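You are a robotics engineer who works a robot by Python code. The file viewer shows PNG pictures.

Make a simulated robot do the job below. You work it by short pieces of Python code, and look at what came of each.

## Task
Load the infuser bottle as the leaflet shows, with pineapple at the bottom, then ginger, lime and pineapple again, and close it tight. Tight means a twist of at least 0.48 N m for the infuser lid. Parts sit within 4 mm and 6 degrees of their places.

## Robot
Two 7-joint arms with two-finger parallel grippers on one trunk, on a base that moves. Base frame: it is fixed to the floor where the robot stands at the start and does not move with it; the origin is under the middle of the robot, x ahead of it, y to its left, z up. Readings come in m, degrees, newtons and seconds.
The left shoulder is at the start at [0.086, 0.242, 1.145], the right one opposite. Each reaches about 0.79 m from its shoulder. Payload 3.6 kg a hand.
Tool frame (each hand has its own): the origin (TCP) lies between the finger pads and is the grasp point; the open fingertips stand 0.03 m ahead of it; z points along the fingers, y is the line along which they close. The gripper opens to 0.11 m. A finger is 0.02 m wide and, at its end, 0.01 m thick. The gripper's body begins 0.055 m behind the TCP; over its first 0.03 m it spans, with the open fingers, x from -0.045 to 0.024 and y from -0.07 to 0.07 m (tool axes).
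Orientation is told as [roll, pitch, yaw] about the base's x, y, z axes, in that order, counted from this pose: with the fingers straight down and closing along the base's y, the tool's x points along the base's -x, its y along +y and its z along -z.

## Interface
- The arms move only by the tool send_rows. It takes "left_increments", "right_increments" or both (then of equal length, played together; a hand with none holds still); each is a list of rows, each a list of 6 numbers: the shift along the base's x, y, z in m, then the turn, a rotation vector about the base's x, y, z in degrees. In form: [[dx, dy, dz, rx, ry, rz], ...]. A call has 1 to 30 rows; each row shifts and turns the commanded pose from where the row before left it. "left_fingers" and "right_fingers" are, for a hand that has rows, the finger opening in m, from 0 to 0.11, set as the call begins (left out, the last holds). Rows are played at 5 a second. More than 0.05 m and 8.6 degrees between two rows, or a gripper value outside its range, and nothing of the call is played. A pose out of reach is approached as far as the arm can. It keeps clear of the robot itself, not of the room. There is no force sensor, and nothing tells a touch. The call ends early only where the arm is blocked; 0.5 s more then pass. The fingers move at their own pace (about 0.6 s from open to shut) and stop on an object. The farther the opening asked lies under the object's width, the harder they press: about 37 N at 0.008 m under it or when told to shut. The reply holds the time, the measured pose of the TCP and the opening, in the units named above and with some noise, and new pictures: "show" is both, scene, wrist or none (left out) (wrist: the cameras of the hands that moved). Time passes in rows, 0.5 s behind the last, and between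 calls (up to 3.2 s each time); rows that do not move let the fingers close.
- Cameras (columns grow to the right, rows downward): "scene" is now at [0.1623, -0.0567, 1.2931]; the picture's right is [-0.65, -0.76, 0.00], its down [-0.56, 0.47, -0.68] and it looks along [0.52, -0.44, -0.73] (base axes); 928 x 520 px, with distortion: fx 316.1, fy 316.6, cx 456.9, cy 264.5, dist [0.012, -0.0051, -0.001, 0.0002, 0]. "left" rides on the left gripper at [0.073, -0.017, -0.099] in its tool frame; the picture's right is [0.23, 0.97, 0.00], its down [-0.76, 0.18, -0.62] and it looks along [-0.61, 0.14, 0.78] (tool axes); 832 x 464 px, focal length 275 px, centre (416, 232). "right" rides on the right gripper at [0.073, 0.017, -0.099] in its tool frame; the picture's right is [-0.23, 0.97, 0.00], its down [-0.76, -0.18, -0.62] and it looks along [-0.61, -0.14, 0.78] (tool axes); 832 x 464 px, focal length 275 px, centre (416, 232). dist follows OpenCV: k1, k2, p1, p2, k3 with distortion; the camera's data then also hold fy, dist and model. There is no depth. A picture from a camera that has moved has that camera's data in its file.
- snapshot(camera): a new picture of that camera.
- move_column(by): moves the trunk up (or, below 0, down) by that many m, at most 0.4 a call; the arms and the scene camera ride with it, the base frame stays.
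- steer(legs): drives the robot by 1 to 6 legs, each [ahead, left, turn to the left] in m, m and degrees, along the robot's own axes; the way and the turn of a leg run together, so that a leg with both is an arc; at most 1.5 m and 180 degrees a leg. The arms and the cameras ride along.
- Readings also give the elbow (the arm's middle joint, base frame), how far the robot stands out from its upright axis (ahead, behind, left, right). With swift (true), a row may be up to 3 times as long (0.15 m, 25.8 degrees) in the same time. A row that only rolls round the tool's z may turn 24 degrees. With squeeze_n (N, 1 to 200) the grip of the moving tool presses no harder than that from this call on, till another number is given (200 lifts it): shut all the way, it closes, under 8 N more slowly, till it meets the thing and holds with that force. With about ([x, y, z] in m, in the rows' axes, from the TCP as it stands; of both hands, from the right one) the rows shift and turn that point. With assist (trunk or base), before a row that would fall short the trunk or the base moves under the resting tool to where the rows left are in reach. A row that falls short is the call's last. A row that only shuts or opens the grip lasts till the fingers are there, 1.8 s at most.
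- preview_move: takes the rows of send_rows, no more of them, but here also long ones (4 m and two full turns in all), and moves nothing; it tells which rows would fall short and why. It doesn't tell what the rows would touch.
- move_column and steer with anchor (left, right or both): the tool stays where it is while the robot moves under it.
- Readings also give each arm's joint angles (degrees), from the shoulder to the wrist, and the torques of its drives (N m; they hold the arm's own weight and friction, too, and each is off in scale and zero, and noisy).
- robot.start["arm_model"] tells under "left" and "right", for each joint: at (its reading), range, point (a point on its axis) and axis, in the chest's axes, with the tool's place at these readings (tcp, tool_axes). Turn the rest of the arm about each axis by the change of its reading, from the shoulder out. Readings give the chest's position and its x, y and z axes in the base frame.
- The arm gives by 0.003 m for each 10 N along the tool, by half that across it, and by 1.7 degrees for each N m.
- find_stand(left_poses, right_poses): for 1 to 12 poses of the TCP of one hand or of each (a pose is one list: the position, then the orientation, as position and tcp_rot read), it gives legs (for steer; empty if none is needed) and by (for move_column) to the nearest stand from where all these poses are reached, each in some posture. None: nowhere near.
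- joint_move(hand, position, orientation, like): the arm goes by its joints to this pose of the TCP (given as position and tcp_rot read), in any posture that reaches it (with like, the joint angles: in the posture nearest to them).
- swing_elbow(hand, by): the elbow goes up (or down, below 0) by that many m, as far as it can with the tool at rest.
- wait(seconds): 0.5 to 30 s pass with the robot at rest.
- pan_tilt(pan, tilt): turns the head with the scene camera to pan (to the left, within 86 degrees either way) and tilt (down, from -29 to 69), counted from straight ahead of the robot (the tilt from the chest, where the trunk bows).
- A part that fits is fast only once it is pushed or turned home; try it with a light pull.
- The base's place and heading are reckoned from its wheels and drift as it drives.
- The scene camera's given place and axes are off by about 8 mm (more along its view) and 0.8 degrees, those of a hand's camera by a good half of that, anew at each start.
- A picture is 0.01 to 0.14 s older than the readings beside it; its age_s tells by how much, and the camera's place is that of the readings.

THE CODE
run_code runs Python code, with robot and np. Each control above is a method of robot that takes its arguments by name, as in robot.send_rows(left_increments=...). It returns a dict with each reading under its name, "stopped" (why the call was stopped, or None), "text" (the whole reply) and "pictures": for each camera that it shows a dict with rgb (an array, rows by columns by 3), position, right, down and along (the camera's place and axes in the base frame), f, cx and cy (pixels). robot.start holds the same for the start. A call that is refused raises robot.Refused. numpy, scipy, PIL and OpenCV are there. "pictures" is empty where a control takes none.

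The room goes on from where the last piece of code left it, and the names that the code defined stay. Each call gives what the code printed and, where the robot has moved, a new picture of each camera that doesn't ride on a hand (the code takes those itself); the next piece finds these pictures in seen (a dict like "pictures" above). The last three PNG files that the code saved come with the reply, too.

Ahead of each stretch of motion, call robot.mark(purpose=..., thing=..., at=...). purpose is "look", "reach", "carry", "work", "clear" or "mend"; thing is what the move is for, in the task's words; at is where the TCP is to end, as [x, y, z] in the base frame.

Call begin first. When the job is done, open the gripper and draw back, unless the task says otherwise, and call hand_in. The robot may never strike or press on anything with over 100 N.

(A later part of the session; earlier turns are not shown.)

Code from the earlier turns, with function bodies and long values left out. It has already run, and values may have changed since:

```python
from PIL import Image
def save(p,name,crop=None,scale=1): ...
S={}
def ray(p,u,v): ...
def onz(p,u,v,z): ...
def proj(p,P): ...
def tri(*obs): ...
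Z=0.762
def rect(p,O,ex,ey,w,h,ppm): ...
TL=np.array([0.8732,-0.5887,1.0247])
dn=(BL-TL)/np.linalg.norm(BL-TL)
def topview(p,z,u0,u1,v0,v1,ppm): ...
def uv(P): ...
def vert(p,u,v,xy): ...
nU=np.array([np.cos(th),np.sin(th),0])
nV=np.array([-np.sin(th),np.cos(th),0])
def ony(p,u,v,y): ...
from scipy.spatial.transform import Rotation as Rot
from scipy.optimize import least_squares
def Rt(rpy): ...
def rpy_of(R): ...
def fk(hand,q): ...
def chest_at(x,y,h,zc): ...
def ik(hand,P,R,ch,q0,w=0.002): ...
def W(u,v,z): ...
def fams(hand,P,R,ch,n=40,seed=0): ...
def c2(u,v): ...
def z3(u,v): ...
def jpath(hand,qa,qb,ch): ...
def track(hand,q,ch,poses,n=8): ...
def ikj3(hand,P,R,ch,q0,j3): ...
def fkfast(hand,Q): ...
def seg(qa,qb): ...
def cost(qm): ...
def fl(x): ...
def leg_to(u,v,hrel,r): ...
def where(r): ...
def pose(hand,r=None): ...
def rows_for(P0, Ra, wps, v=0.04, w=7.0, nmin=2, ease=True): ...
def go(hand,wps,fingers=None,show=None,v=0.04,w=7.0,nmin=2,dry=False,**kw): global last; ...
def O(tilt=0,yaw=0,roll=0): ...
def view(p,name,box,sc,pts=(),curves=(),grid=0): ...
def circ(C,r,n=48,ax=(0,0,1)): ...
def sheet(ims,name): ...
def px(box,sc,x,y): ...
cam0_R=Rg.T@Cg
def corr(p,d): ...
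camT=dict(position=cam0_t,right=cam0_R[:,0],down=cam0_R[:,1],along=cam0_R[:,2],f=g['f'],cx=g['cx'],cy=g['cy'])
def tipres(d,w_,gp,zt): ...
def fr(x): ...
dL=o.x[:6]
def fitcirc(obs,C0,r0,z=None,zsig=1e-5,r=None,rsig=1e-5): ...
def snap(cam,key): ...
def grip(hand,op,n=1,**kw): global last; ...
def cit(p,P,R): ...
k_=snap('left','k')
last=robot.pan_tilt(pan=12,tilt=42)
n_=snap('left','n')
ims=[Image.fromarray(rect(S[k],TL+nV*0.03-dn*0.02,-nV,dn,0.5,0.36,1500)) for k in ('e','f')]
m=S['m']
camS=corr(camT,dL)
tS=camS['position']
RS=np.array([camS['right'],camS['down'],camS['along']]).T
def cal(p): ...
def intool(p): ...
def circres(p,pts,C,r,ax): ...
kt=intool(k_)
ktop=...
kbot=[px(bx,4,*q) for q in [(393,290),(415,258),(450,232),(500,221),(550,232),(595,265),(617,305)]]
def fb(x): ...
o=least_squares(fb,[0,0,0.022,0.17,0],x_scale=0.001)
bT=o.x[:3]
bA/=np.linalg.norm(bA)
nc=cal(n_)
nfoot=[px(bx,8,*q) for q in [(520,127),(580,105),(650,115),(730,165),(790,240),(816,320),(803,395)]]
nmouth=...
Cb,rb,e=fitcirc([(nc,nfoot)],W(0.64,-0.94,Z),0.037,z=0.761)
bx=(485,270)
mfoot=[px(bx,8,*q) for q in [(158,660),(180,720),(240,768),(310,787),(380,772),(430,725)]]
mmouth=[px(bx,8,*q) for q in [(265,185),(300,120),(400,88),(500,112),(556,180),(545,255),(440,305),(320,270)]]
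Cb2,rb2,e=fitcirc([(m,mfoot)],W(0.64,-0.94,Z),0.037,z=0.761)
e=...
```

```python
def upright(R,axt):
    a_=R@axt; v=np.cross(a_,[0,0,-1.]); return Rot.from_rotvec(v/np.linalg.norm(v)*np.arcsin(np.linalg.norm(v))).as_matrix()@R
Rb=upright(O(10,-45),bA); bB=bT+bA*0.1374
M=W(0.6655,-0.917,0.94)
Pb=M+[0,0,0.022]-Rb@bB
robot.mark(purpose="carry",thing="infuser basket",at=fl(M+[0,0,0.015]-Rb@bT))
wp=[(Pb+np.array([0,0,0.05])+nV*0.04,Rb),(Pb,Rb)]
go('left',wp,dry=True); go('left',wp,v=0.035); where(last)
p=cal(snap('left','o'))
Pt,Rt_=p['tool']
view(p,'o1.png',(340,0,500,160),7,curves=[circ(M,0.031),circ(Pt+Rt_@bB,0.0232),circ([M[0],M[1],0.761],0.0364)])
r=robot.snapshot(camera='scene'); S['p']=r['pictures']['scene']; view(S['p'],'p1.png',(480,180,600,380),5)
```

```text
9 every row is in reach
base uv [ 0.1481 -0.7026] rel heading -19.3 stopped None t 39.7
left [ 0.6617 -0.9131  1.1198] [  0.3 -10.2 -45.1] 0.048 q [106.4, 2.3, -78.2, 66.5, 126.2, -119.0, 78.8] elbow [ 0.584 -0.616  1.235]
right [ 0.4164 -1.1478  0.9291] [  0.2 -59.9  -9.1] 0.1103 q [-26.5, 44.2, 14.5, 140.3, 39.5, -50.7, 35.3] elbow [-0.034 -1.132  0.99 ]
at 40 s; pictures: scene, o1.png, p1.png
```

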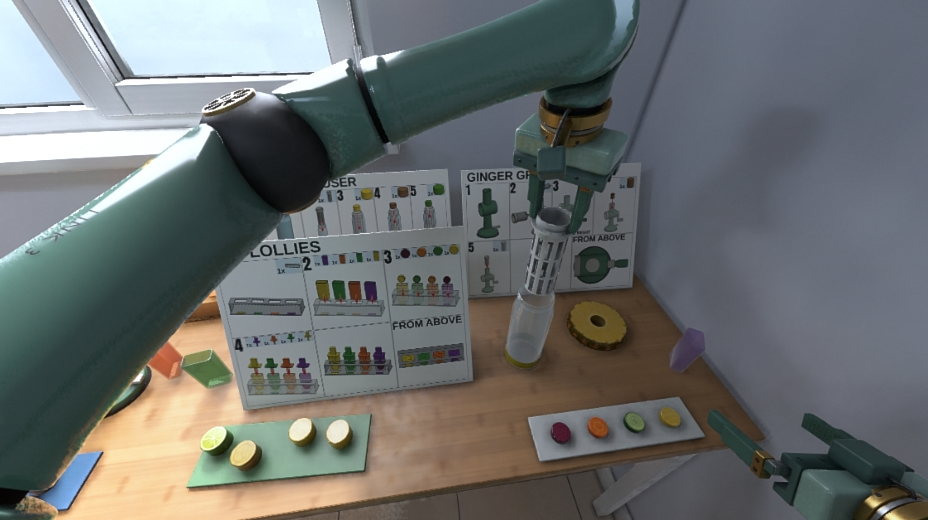

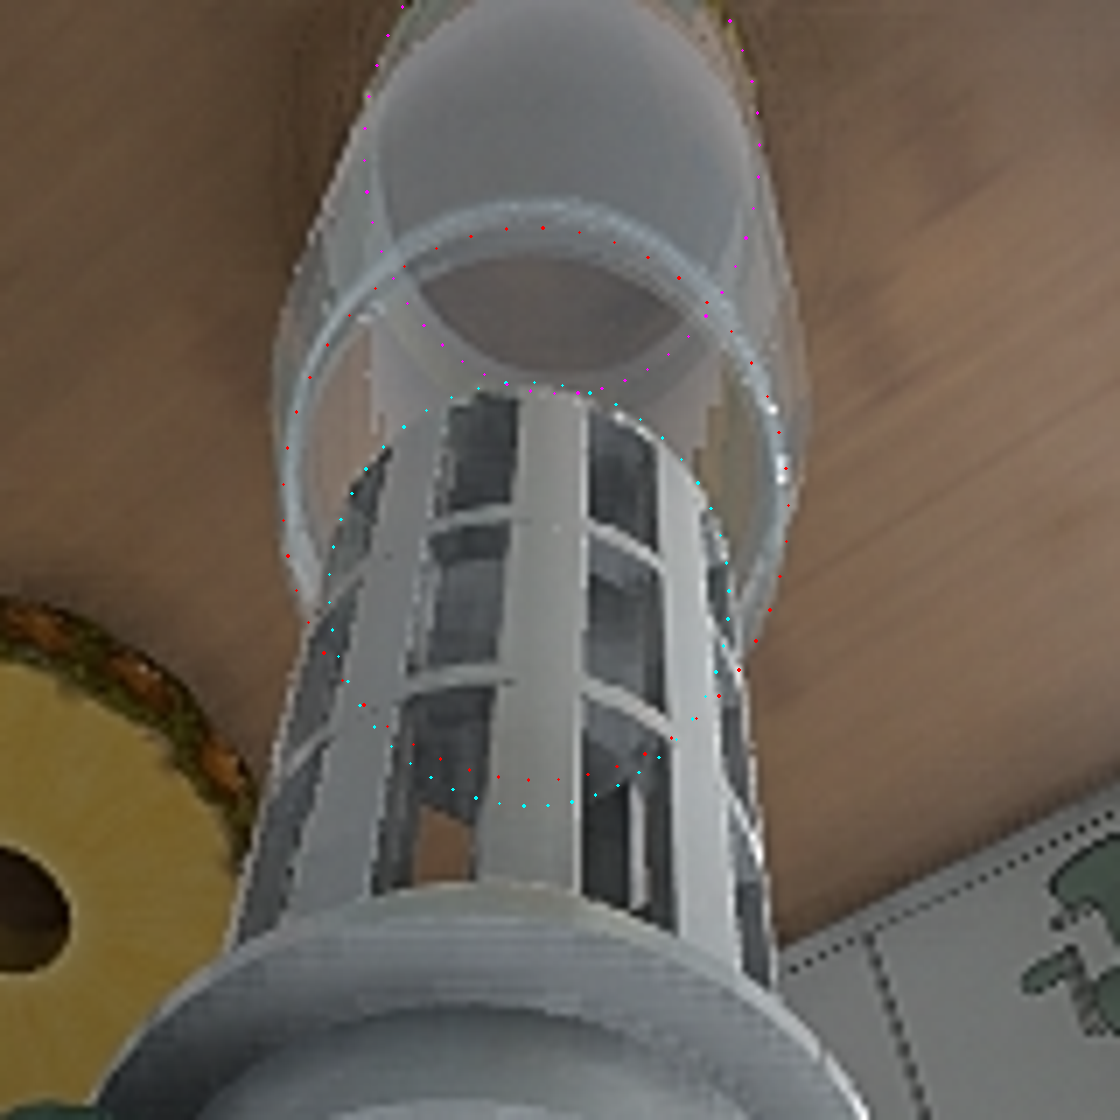

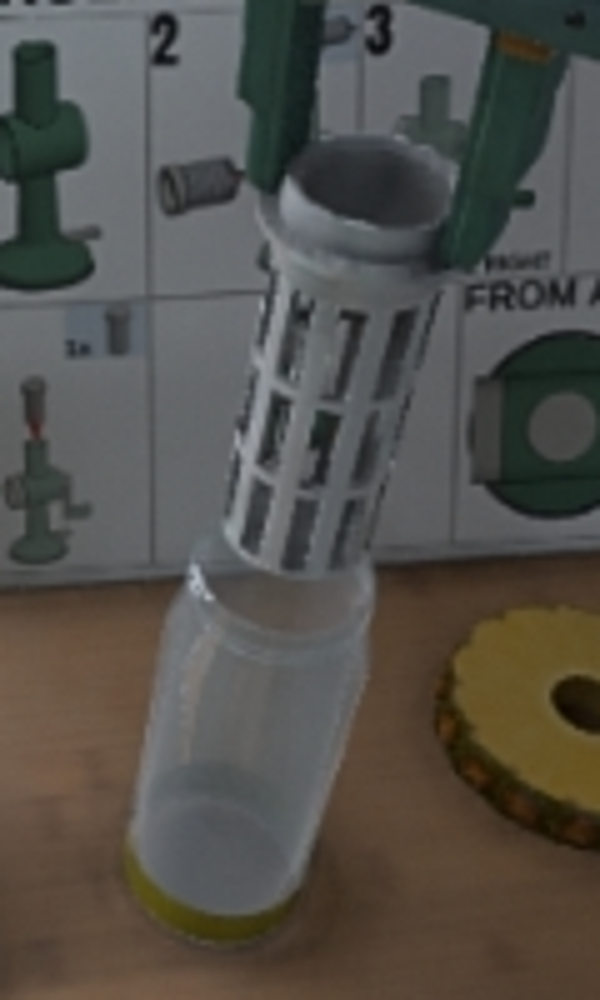

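```python
oc=p; q_=snap('right','q'); save(q_,'q.png',scale=1.5)
x,y=proj(q_,M); x,y=int(x),int(y); print(x,y)
view(q_,'q1.png',(x-70,y-70,x+70,y+70),7,curves=[circ(M,0.031),circ(Pt+Rt_@bB,0.0232)])
bx=(340,0)
oin=[px(bx,7,*q) for q in [(320,560),(305,480),(335,365),(430,275),(540,248),(650,275),(740,370),(768,480),(750,580)]]
oout=[px(bx,7,*q) for q in [(305,610),(283,480),(310,350),(400,245),(540,200),(660,228),(760,340),(795,480),(762,620)]]
for pts in (oin,oout):
    Cm,rm,e=fitcirc([(oc,pts)],M,0.03,z=0.94); print(uv(Cm),rm,e)
print('basket bottom',uv(Pt+Rt_@bB))
```

```text
684 162
[ 0.6642 -0.9159  0.94  ] 0.027985227089304014 0.5240283212276964
[ 0.6637 -0.9155  0.94  ] 0.031351199165706035 0.48758872311171436
basket bottom [ 0.6664 -0.9177  0.9615]
at 40 s; pictures: q.png, q1.png
```

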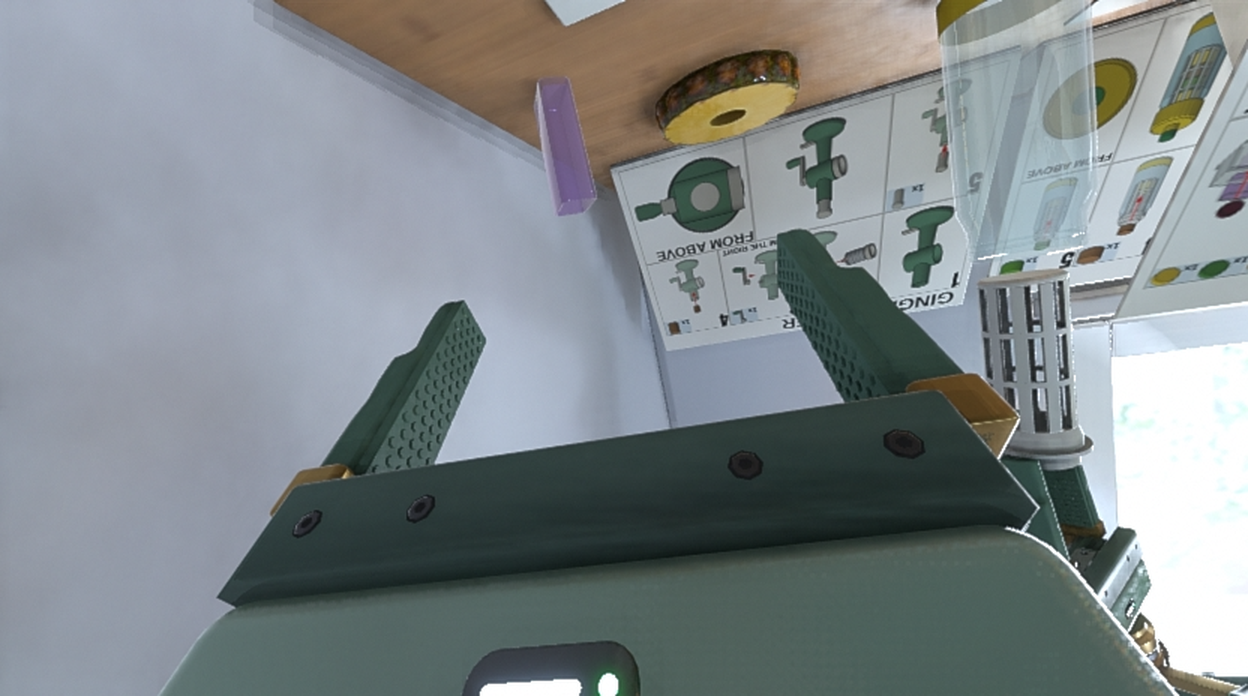

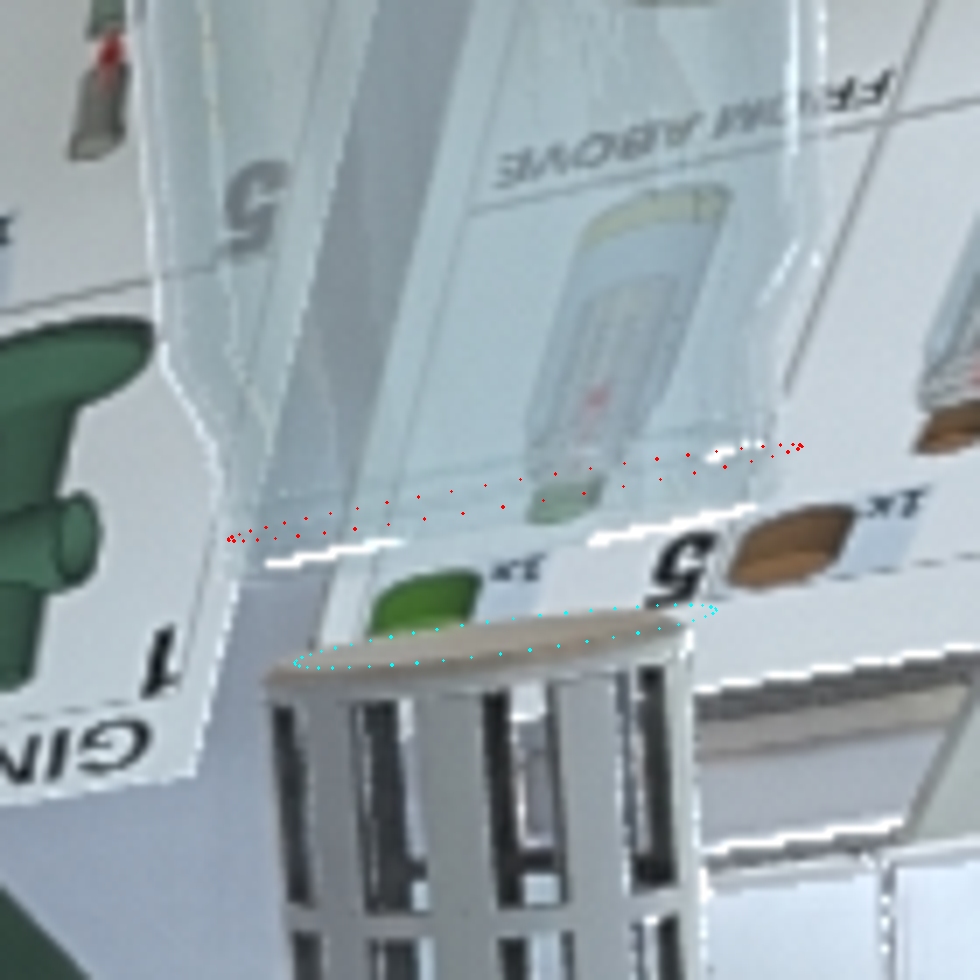

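```python
P0,R0_=pose('left'); dxy=nU*(-0.0023)+nV*0.002
wp=[(P0+dxy+[0,0,-0.008],R0_),(P0+dxy+[0,0,-0.035],R0_),(P0+dxy+[0,0,-0.128],R0_)]
rows=rows_for(P0,R0_,wp[:2],v=0.012,ease=False)+rows_for(*wp[1],wp[2:],v=0.025)
print(np.array(rows)[:,:3])
last=robot.send_rows(left_increments=rows); where(last); print(last['left_joint torques'])
q2=snap('right','q2'); p=cal(snap('left','o2')); Pt,Rt_=p['tool']
view(q2,'q1.png',(614,70,754,230),6)
view(p,'o1.png',(290,0,540,280),4)
print('basket top',uv(Pt+Rt_@bT))
```

```text
[[-0.0019  0.0024 -0.0113]
 [ 0.      0.     -0.0119]
 [ 0.      0.     -0.0119]
 [ 0.      0.     -0.0149]
 [ 0.      0.     -0.0248]
 [ 0.      0.     -0.0248]
 [ 0.      0.     -0.0198]
 [ 0.      0.     -0.0087]]
base uv [ 0.1481 -0.7026] rel heading -19.3 stopped None t 41.7
left [ 0.6602 -0.9123  0.9923] [  0.3 -10.3 -44.9] 0.048 q [92.2, 5.1, -81.9, 73.5, 108.9, -106.7, 75.6] elbow [ 0.589 -0.603  1.155]
right [ 0.4165 -1.1478  0.9291] [  0.2 -59.9  -9.1] 0.1103 q [-26.5, 44.2, 14.5, 140.3, 39.5, -50.7, 35.3] elbow [-0.034 -1.132  0.99 ]
[17.99, -0.4, 6.91, 1.98, -0.08, 0.03, 0.04]
basket top [ 0.6642 -0.9162  0.9708]
at 42 s; pictures: scene, q1.png, o1.png
```

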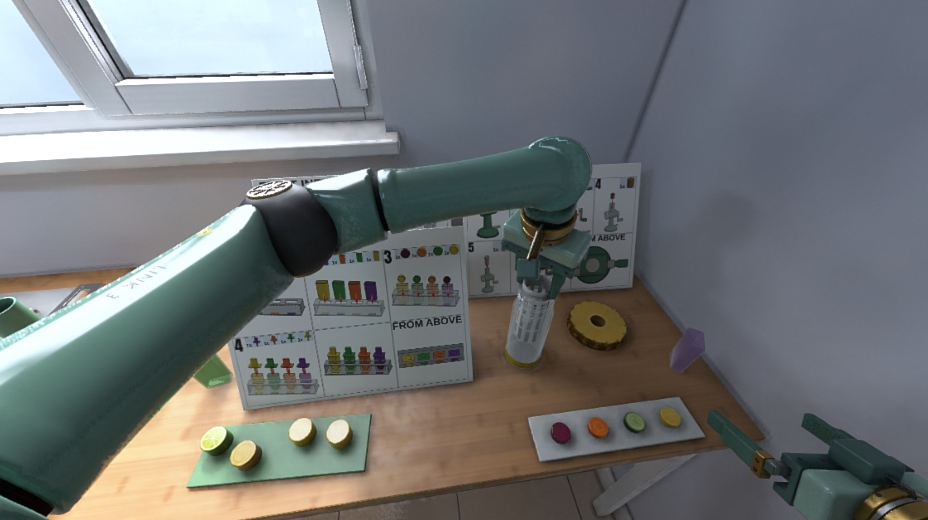

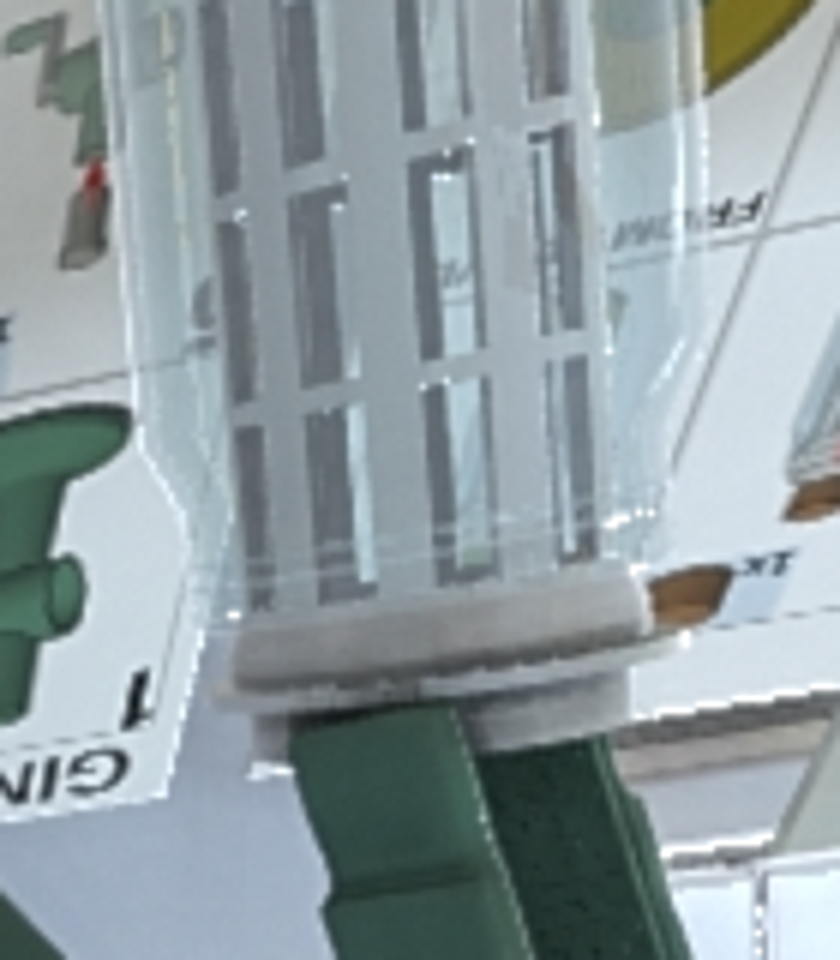

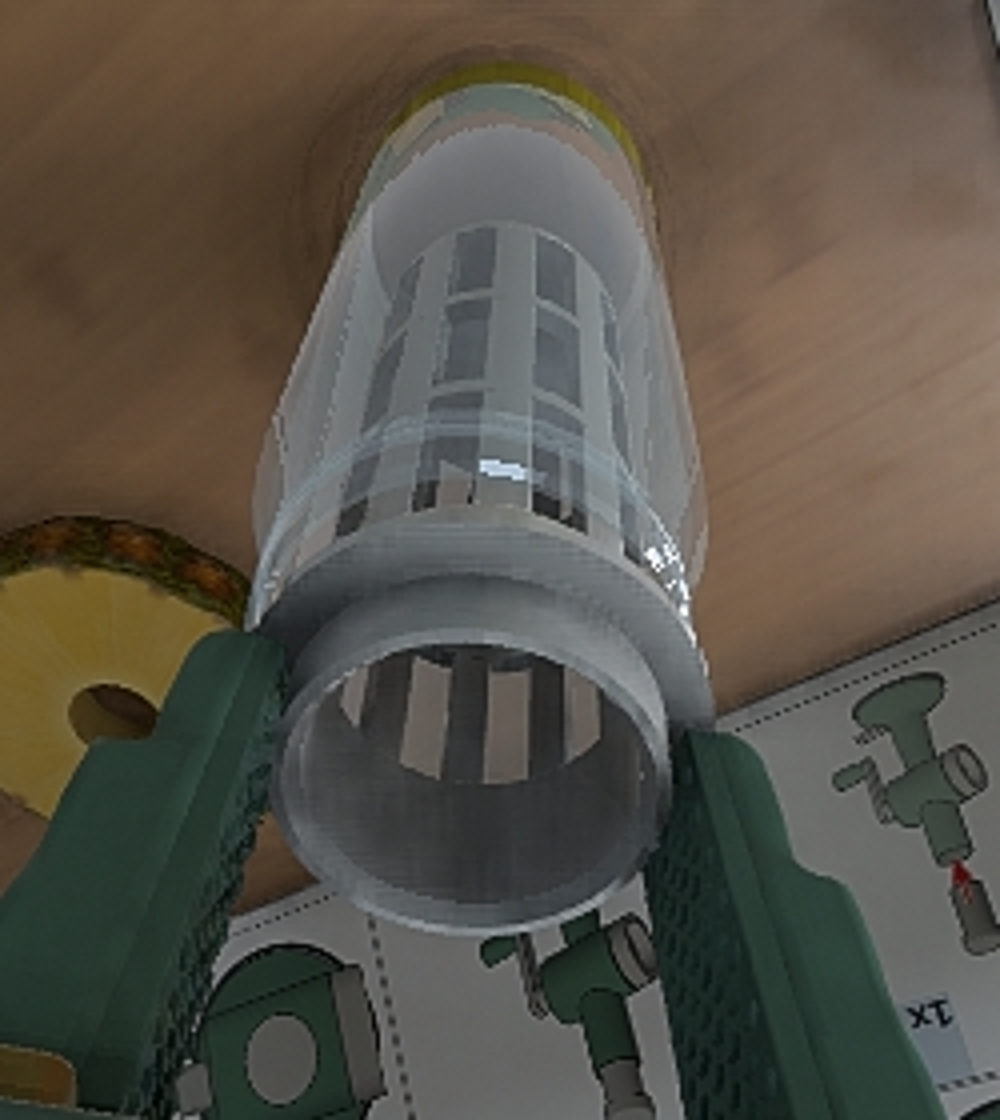

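```python
dxy=nU*0.0005-nV*0.0005
last=robot.send_rows(left_increments=[fl(np.r_[dxy+[0,0,-0.005],0,0,0]),[0,0,-0.004,0,0,0],[0,0,-0.0018,0,0,0]]); where(last); print(last['left_joint torques'])
q3=snap('right','q3'); A=view(q3,None,(614,100,754,230),5)
p=cal(snap('left','o3')); Pt,Rt_=p['tool']; print('basket top',uv(Pt+Rt_@bT)); sheet([A,view(p,None,(330,90,490,250),4)],'q1.png')
```

```text
base uv [ 0.1481 -0.7026] rel heading -19.3 stopped None t 42.6
left [ 0.6605 -0.9122  0.9819] [  0.2 -10.2 -44.9] 0.048 q [91.1, 4.9, -82.1, 73.0, 107.4, -105.7, 74.9] elbow [ 0.587 -0.605  1.15 ]
right [ 0.4164 -1.1479  0.929 ] [  0.2 -59.9  -9.2] 0.1103 q [-26.5, 44.2, 14.5, 140.3, 39.5, -50.7, 35.3] elbow [-0.034 -1.132  0.99 ]
[17.72, -1.02, 6.76, 1.78, -0.21, 0.06, 0.03]
basket top [ 0.664  -0.9166  0.9602]
at 43 s; pictures: scene, q1.png
```

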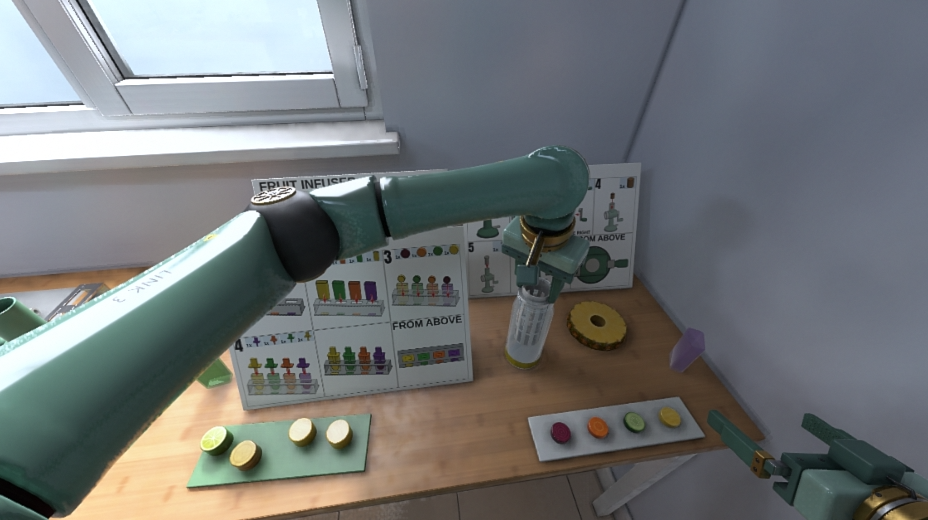

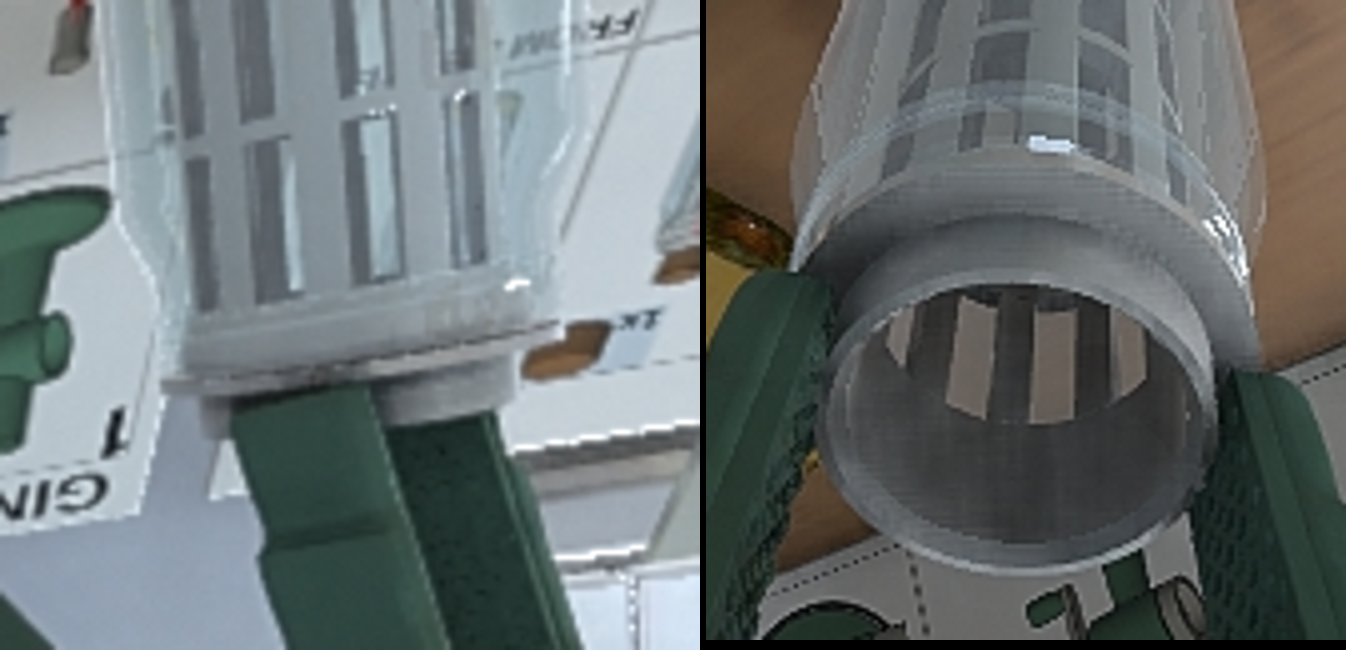

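```python
sc=seen['scene']; view(sc,'s1.png',(180,405,380,495),7)
```

```text
at 43 s; pictures: s1.png
```

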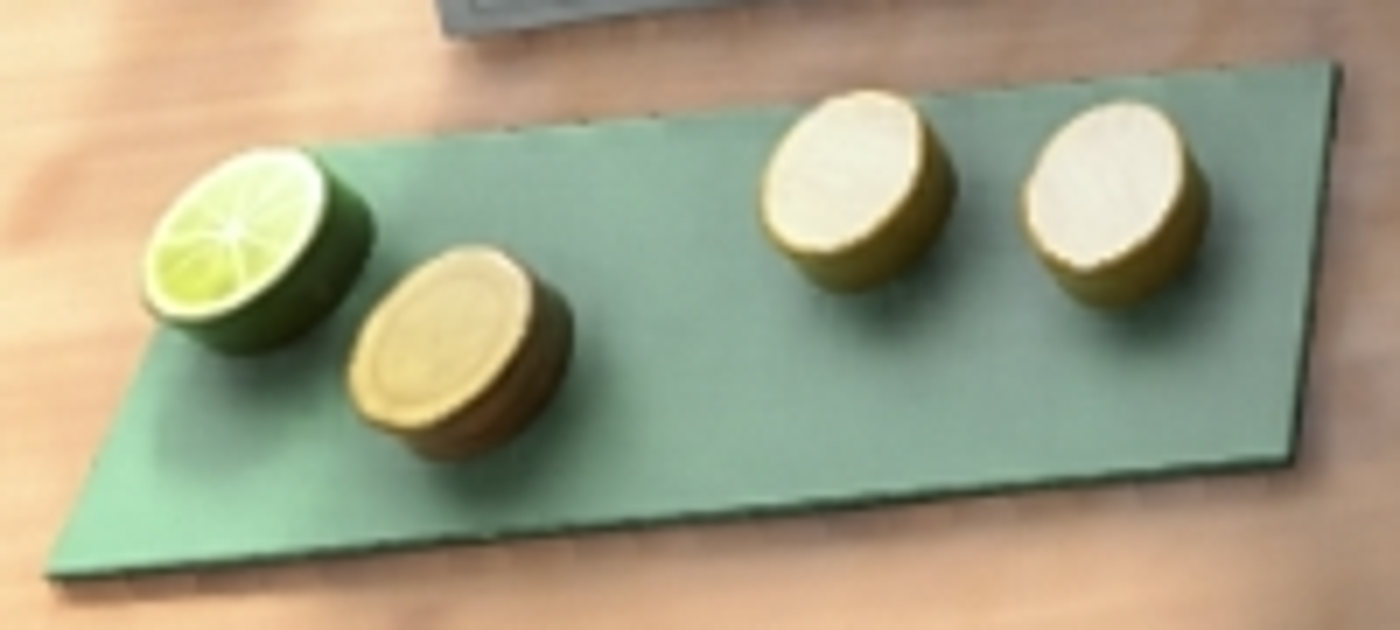

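```python
S['s2']=sc; bx=(180,405)
FR={}
for n,q in dict(lime=(235,235),ginger=(442,338),p1=(843,172),p2=(1104,186)).items():
    FR[n]=onz(sc,*px(bx,7,*q),0.789); print(n,uv(FR[n]))
Cq,rq,e=fitcirc([(sc,[px(bx,7,*q) for q in [(1020,205),(1050,140),(1125,100),(1180,140),(1178,200),(1130,255),(1080,272),(1040,250)]])],FR['p2'],0.018,z=0.789); print(uv(Cq),rq)
Cq,rq,e=fitcirc([(sc,[px(bx,7,*q) for q in [(1075,298),(1115,310),(1170,280),(1208,210)]])],FR['p2'],0.018,z=0.764,r=rq); print(uv(Cq),rq)
print('lolly bottom edge',uv(onz(sc,245,410,Z)),uv(onz(sc,473,381,Z)))
MT=Pt+Rt_@bT
robot.mark(purpose="clear",thing="infuser basket",at=fl(pose('left')[0]+[0,0,0.04]))
grip('left',0.064)
P0,R0_=pose('left')
robot.mark(purpose="reach",thing="first pineapple piece",at=fl(FR['p2']+[0,0,0.018]))
Rf=O(0,-20)
wp=[(P0+[0,0,0.035],R0_),(W(0.60,-0.85,1.03),O(7,-38)),(W(0.545,-0.70,0.98),O(3,-27)),(FR['p2']+[0,0,0.085],Rf)]
go('left',wp,dry=True)
```

```text
lime [ 0.5537 -0.3741  0.789 ]
ginger [ 0.525  -0.4295  0.789 ]
p1 [ 0.5501 -0.51    0.789 ]
p2 [ 0.5389 -0.5715  0.789 ]
[ 0.5395 -0.5714  0.789 ] 0.018595478439428798
[ 0.5396 -0.5711  0.764 ] 0.018595478066617627
lolly bottom edge [ 0.6083 -0.3926  0.762 ] [ 0.6104 -0.8108  0.762 ]
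13 every row is in reach
at 43 s; pictures: scene
```

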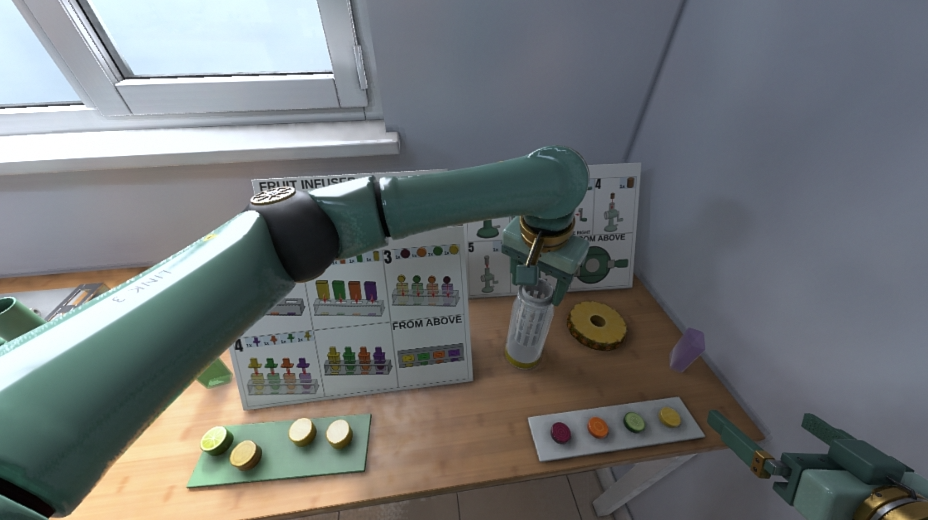

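```python
Rf=O(0,-35)
wp=[(P0+[0,0,0.035],R0_),(W(0.60,-0.85,1.03),O(7,-42)),(W(0.55,-0.70,0.97),O(3,-38)),(FR['p2']+[0,0,0.075],Rf)]
go('left',wp,fingers=0.054); where(last)
p=cal(snap('left','f1'))
def hidecirc(p,C,r=0.0186): return [circ(C,r),circ(C-[0,0,0.025],r)]
x,y=proj(p,FR['p2']).astype(int); bx=(x-100,max(y-90,0),x+100,max(y-90,0)+170); print(bx)
view(p,'f1.png',bx,5,curves=hidecirc(p,FR['p2']))
save(p,'f0.png')
q4=snap('right','q4'); view(q4,'q1.png',(614,100,754,230),5)
```

```text
base uv [ 0.1481 -0.7026] rel heading -19.3 stopped None t 46.5
left [ 0.5365 -0.5712  0.8651] [  0.1  -0.1 -35.1] 0.0542 q [71.4, 65.3, -91.1, 134.8, 92.8, -96.1, 85.3] elbow [ 0.519 -0.289  1.117]
right [ 0.4164 -1.1477  0.9291] [  0.2 -59.9  -9.1] 0.1103 q [-26.4, 44.1, 14.2, 140.0, 39.2, -50.5, 35.1] elbow [-0.033 -1.131  0.99 ]
(np.int64(309), np.int64(65), np.int64(509), np.int64(235))
at 46 s; pictures: scene, f1.png, f0.png, q1.png
```

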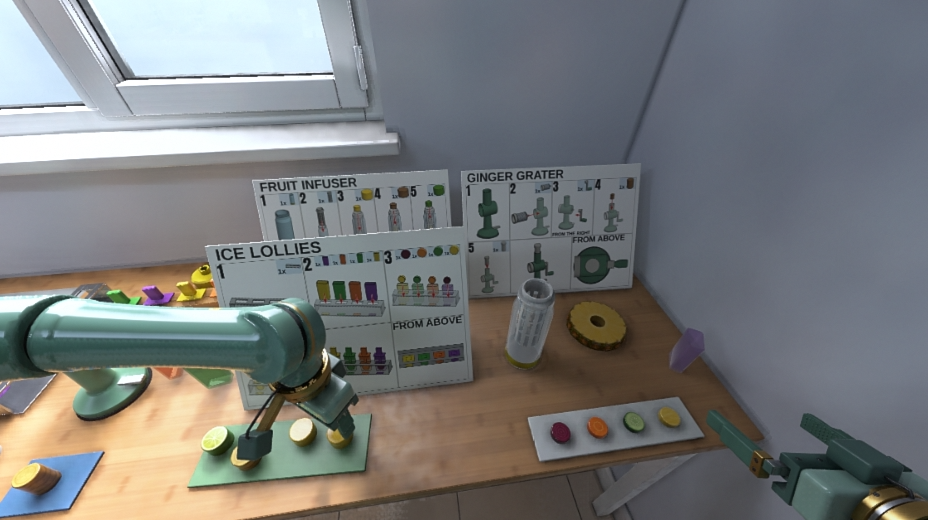

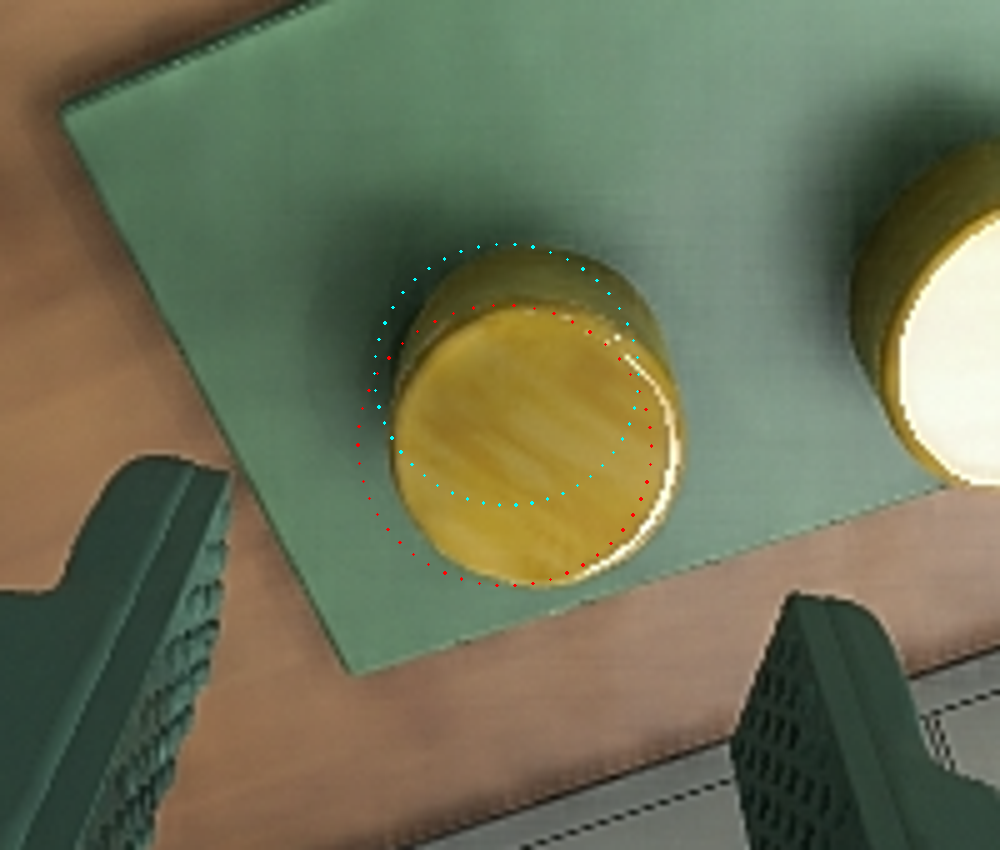

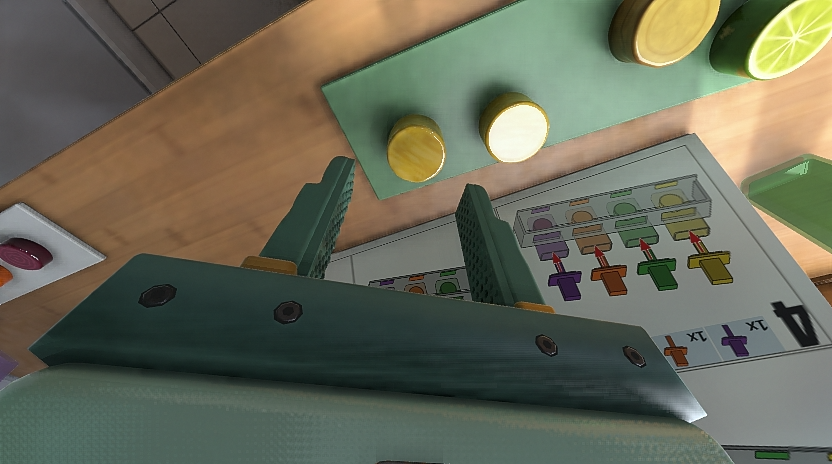

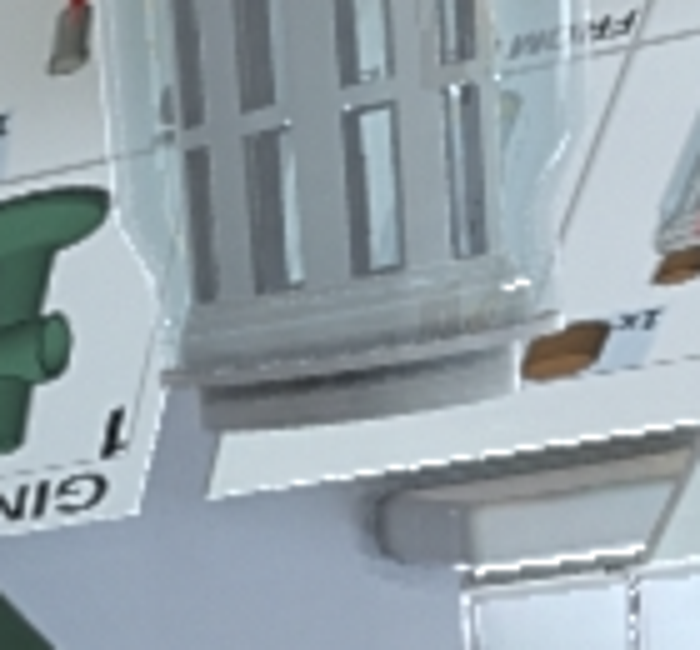

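```python
f1=p; bx=(309,65)
T_=[px(bx,5,*q) for q in [(391,450),(410,375),(470,318),(535,303),(610,325),(670,385),(687,450),(665,525),(605,575),(535,588),(455,562),(405,505)]]
B_=[px(bx,5,*q) for q in [(415,320),(460,265),(530,245),(600,262),(650,310)]]
Cq,rq,e=fitcirc([(f1,T_)],FR['p2'],0.018,z=0.789); print(uv(Cq),rq,e)
C2,r2_,e=fitcirc([(f1,B_)],FR['p2'],0.018,z=0.764,r=rq); print(uv(C2),r2_,e)
# other pieces from the same picture
for n,q in dict(p1=(518,133),ginger=(677,22),lime=(795,32)).items(): print(n,uv(onz(f1,*q,0.789)))
FR['p2']=Cq
Pg_=Cq+[0,0,0.0195]
robot.mark(purpose="reach",thing="first pineapple piece",at=fl(Pg_))
def gorel(hand,p,wps,**kw):
    off=pose(hand)[0]-p['tool'][0]
    return go(hand,[(np.array(P)+off,R) for P,R in wps],**kw)
gorel('left',f1,[(Pg_+[0,0,0.022],Rf),(Pg_,Rf)],v=0.022); where(last)
print(grip('left',0.032))
p=cal(snap('left','f1g')); view(p,'f1.png',(310,110,510,280),5,curves=hidecirc(p,Cq,rq))
```

```text
[ 0.5407 -0.5676  0.789 ] 0.018827566000651826 0.5391676113675923
[ 0.5407 -0.568   0.764 ] 0.018827558336613016 0.2871401070668136
p1 [ 0.5506 -0.5052  0.789 ]
ginger [ 0.5253 -0.425   0.789 ]
lime [ 0.5519 -0.3697  0.789 ]
base uv [ 0.1481 -0.7026] rel heading -19.3 stopped None t 47.7
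left [ 0.5414 -0.5679  0.808 ] [ -0.1   0.  -35. ] 0.0542 q [64.1, 62.7, -92.6, 127.6, 82.7, -88.8, 80.2] elbow [ 0.514 -0.295  1.092]
right [ 0.4164 -1.1477  0.9292] [  0.2 -59.9  -9.1] 0.1103 q [-26.4, 44.1, 14.2, 140.0, 39.2, -50.5, 35.1] elbow [-0.033 -1.131  0.99 ]
0.0352
at 49 s; pictures: scene, f1.png
```

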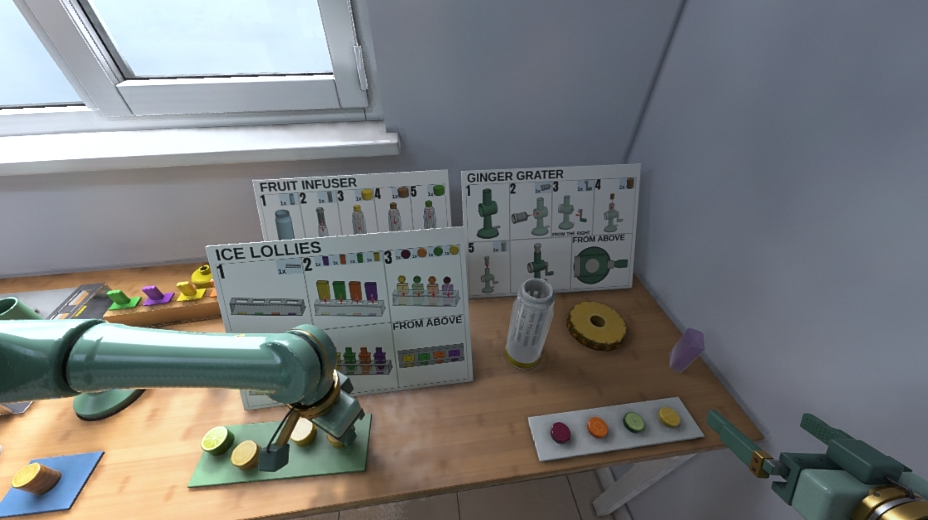

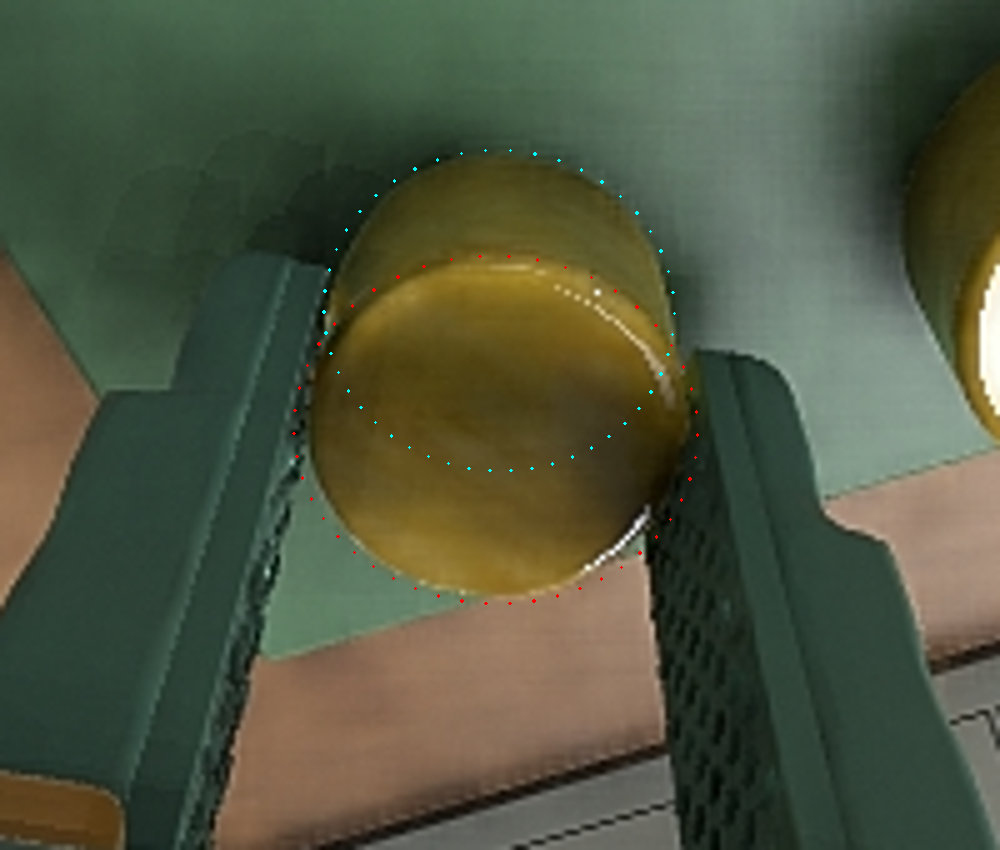

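```python
def fit_tool(p,pts,r,z=None,C0=(0,0,0.02)):
    pt=intool(p); ax=np.array([0,0,1.])
    def f(x):
        o=list(circres(pt,pts,x[:3],x[3],ax)); o.append((x[3]-r)/0.0003)
        if z is not None: o.append((x[2]-z)/0.0015)
        return o
    o=least_squares(f,np.r_[C0,r],x_scale=0.001); return o.x[:3],o.x[3],np.abs(o.fun).max()
bx=(310,110)
T_=[px(bx,5,*q) for q in [(310,430),(330,345),(400,283),(500,260),(600,285),(670,355),(688,420),(660,510),(590,570),(500,595),(410,577),(340,515)]]
fT,fr_,e=fit_tool(p,T_,0.0182,0.0195); print(fT,fr_,e)
MT=W(0.664,-0.9163,0.9586)
Rd=O(0,-40)
robot.mark(purpose="carry",thing="first pineapple piece",at=fl(MT+[0,0,0.0315]))
def carry_fruit(fT):
    P0,R0_=pose('left'); Pa=MT+[0,0,0.025+0.012]-Rd@fT; u0=uv(P0)
    wp=[(P0+[0,0,0.05],R0_),(W(0.555,(u0[1]-0.9163)/2,0.975),O(0,-37)),(W(0.625,-0.865,1.03),Rd),(Pa+[0,0,0.008]-nU*0.004+nV*0.005,Rd),(Pa,Rd)]
    go('left',wp); where(last)
carry_fruit(fT)
def look_mouth(key,fT):
    p=cal(snap('left',key)); Pt,Rt_=p['tool']; q=snap('right',key+'r')
    A=view(p,None,(320,70,500,250),5,curves=[circ(MT,0.0248),circ(Pt+Rt_@fT,0.0182),circ(MT-[0,0,0.0113],0.0308)])
    view(q,'q1.png',(614,110,754,240),7); A.save('f1.png'); print('fruit top',uv(Pt+Rt_@fT)); return p
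pm=look_mouth('m1',fT)
```

```text
[0.001  0.0005 0.02  ] 0.018063779378845925 0.8788464287198143
base uv [ 0.1481 -0.7025] rel heading -19.3 stopped None t 51.8
left [ 0.6627 -0.9185  1.0166] [ -0.1   0.1 -39.8] 0.0352 q [97.7, -2.9, -84.4, 55.5, 124.9, -115.8, 76.3] elbow [ 0.572 -0.644  1.186]
right [ 0.4165 -1.1479  0.9291] [  0.2 -59.9  -9.2] 0.1103 q [-26.4, 44.0, 14.2, 140.1, 39.2, -50.5, 35.1] elbow [-0.033 -1.131  0.99 ]
fruit top [ 0.6632 -0.9175  0.9963]
at 52 s; pictures: scene, q1.png, f1.png
```

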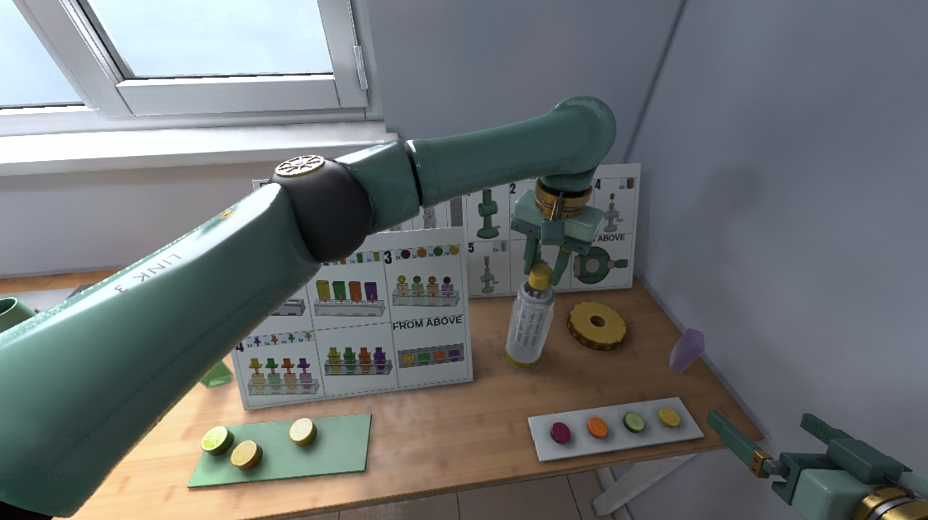

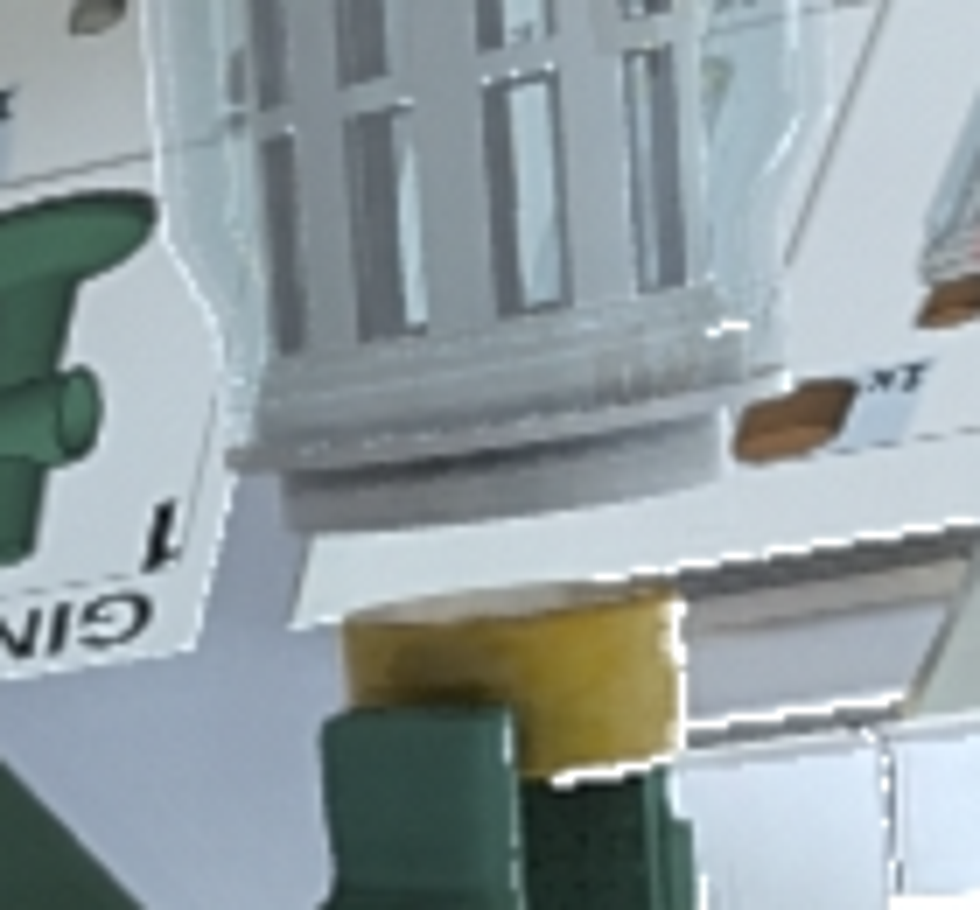

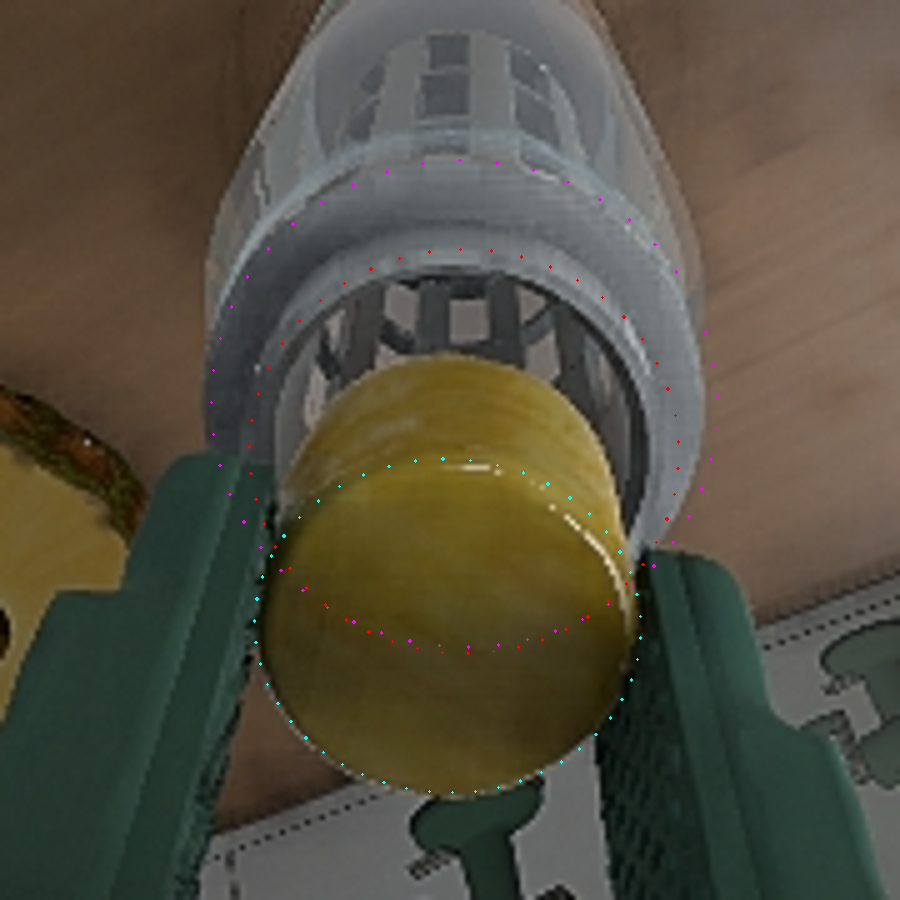

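```python
MT=W(0.6634,-0.917,0.958)
def lower_release(dxy,dz):
    global last
    last=robot.send_rows(left_increments=[fl(np.r_[dxy+[0,0,-dz*0.35],0,0,0]),[0,0,-dz*0.35,0,0,0],[0,0,-dz*0.2,0,0,0],[0,0,-dz*0.1,0,0,0]]); where(last)
    a_=snap('right','pre'); 
    grip('left',0.054)
    b_=snap('right','post'); c_=cal(snap('left','postl'))
    sheet([view(a_,None,(604,0,754,230),4),view(b_,None,(604,0,754,230),4)],'q1.png'); view(c_,'f1.png',(320,20,520,250),4)
lower_release(nU*0.0002+nV*0.0003,0.0265)
```

```text
base uv [ 0.1481 -0.7026] rel heading -19.3 stopped None t 53.7
left [ 0.6627 -0.9165  0.9907] [  0.    0.  -39.8] 0.0352 q [95.0, -2.5, -84.9, 56.2, 121.4, -113.1, 75.0] elbow [ 0.572 -0.64   1.173]
right [ 0.4164 -1.1478  0.9291] [  0.2 -59.9  -9.1] 0.1103 q [-26.4, 44.1, 14.2, 140.0, 39.2, -50.5, 35.1] elbow [-0.033 -1.131  0.99 ]
at 55 s; pictures: scene, q1.png, f1.png
```

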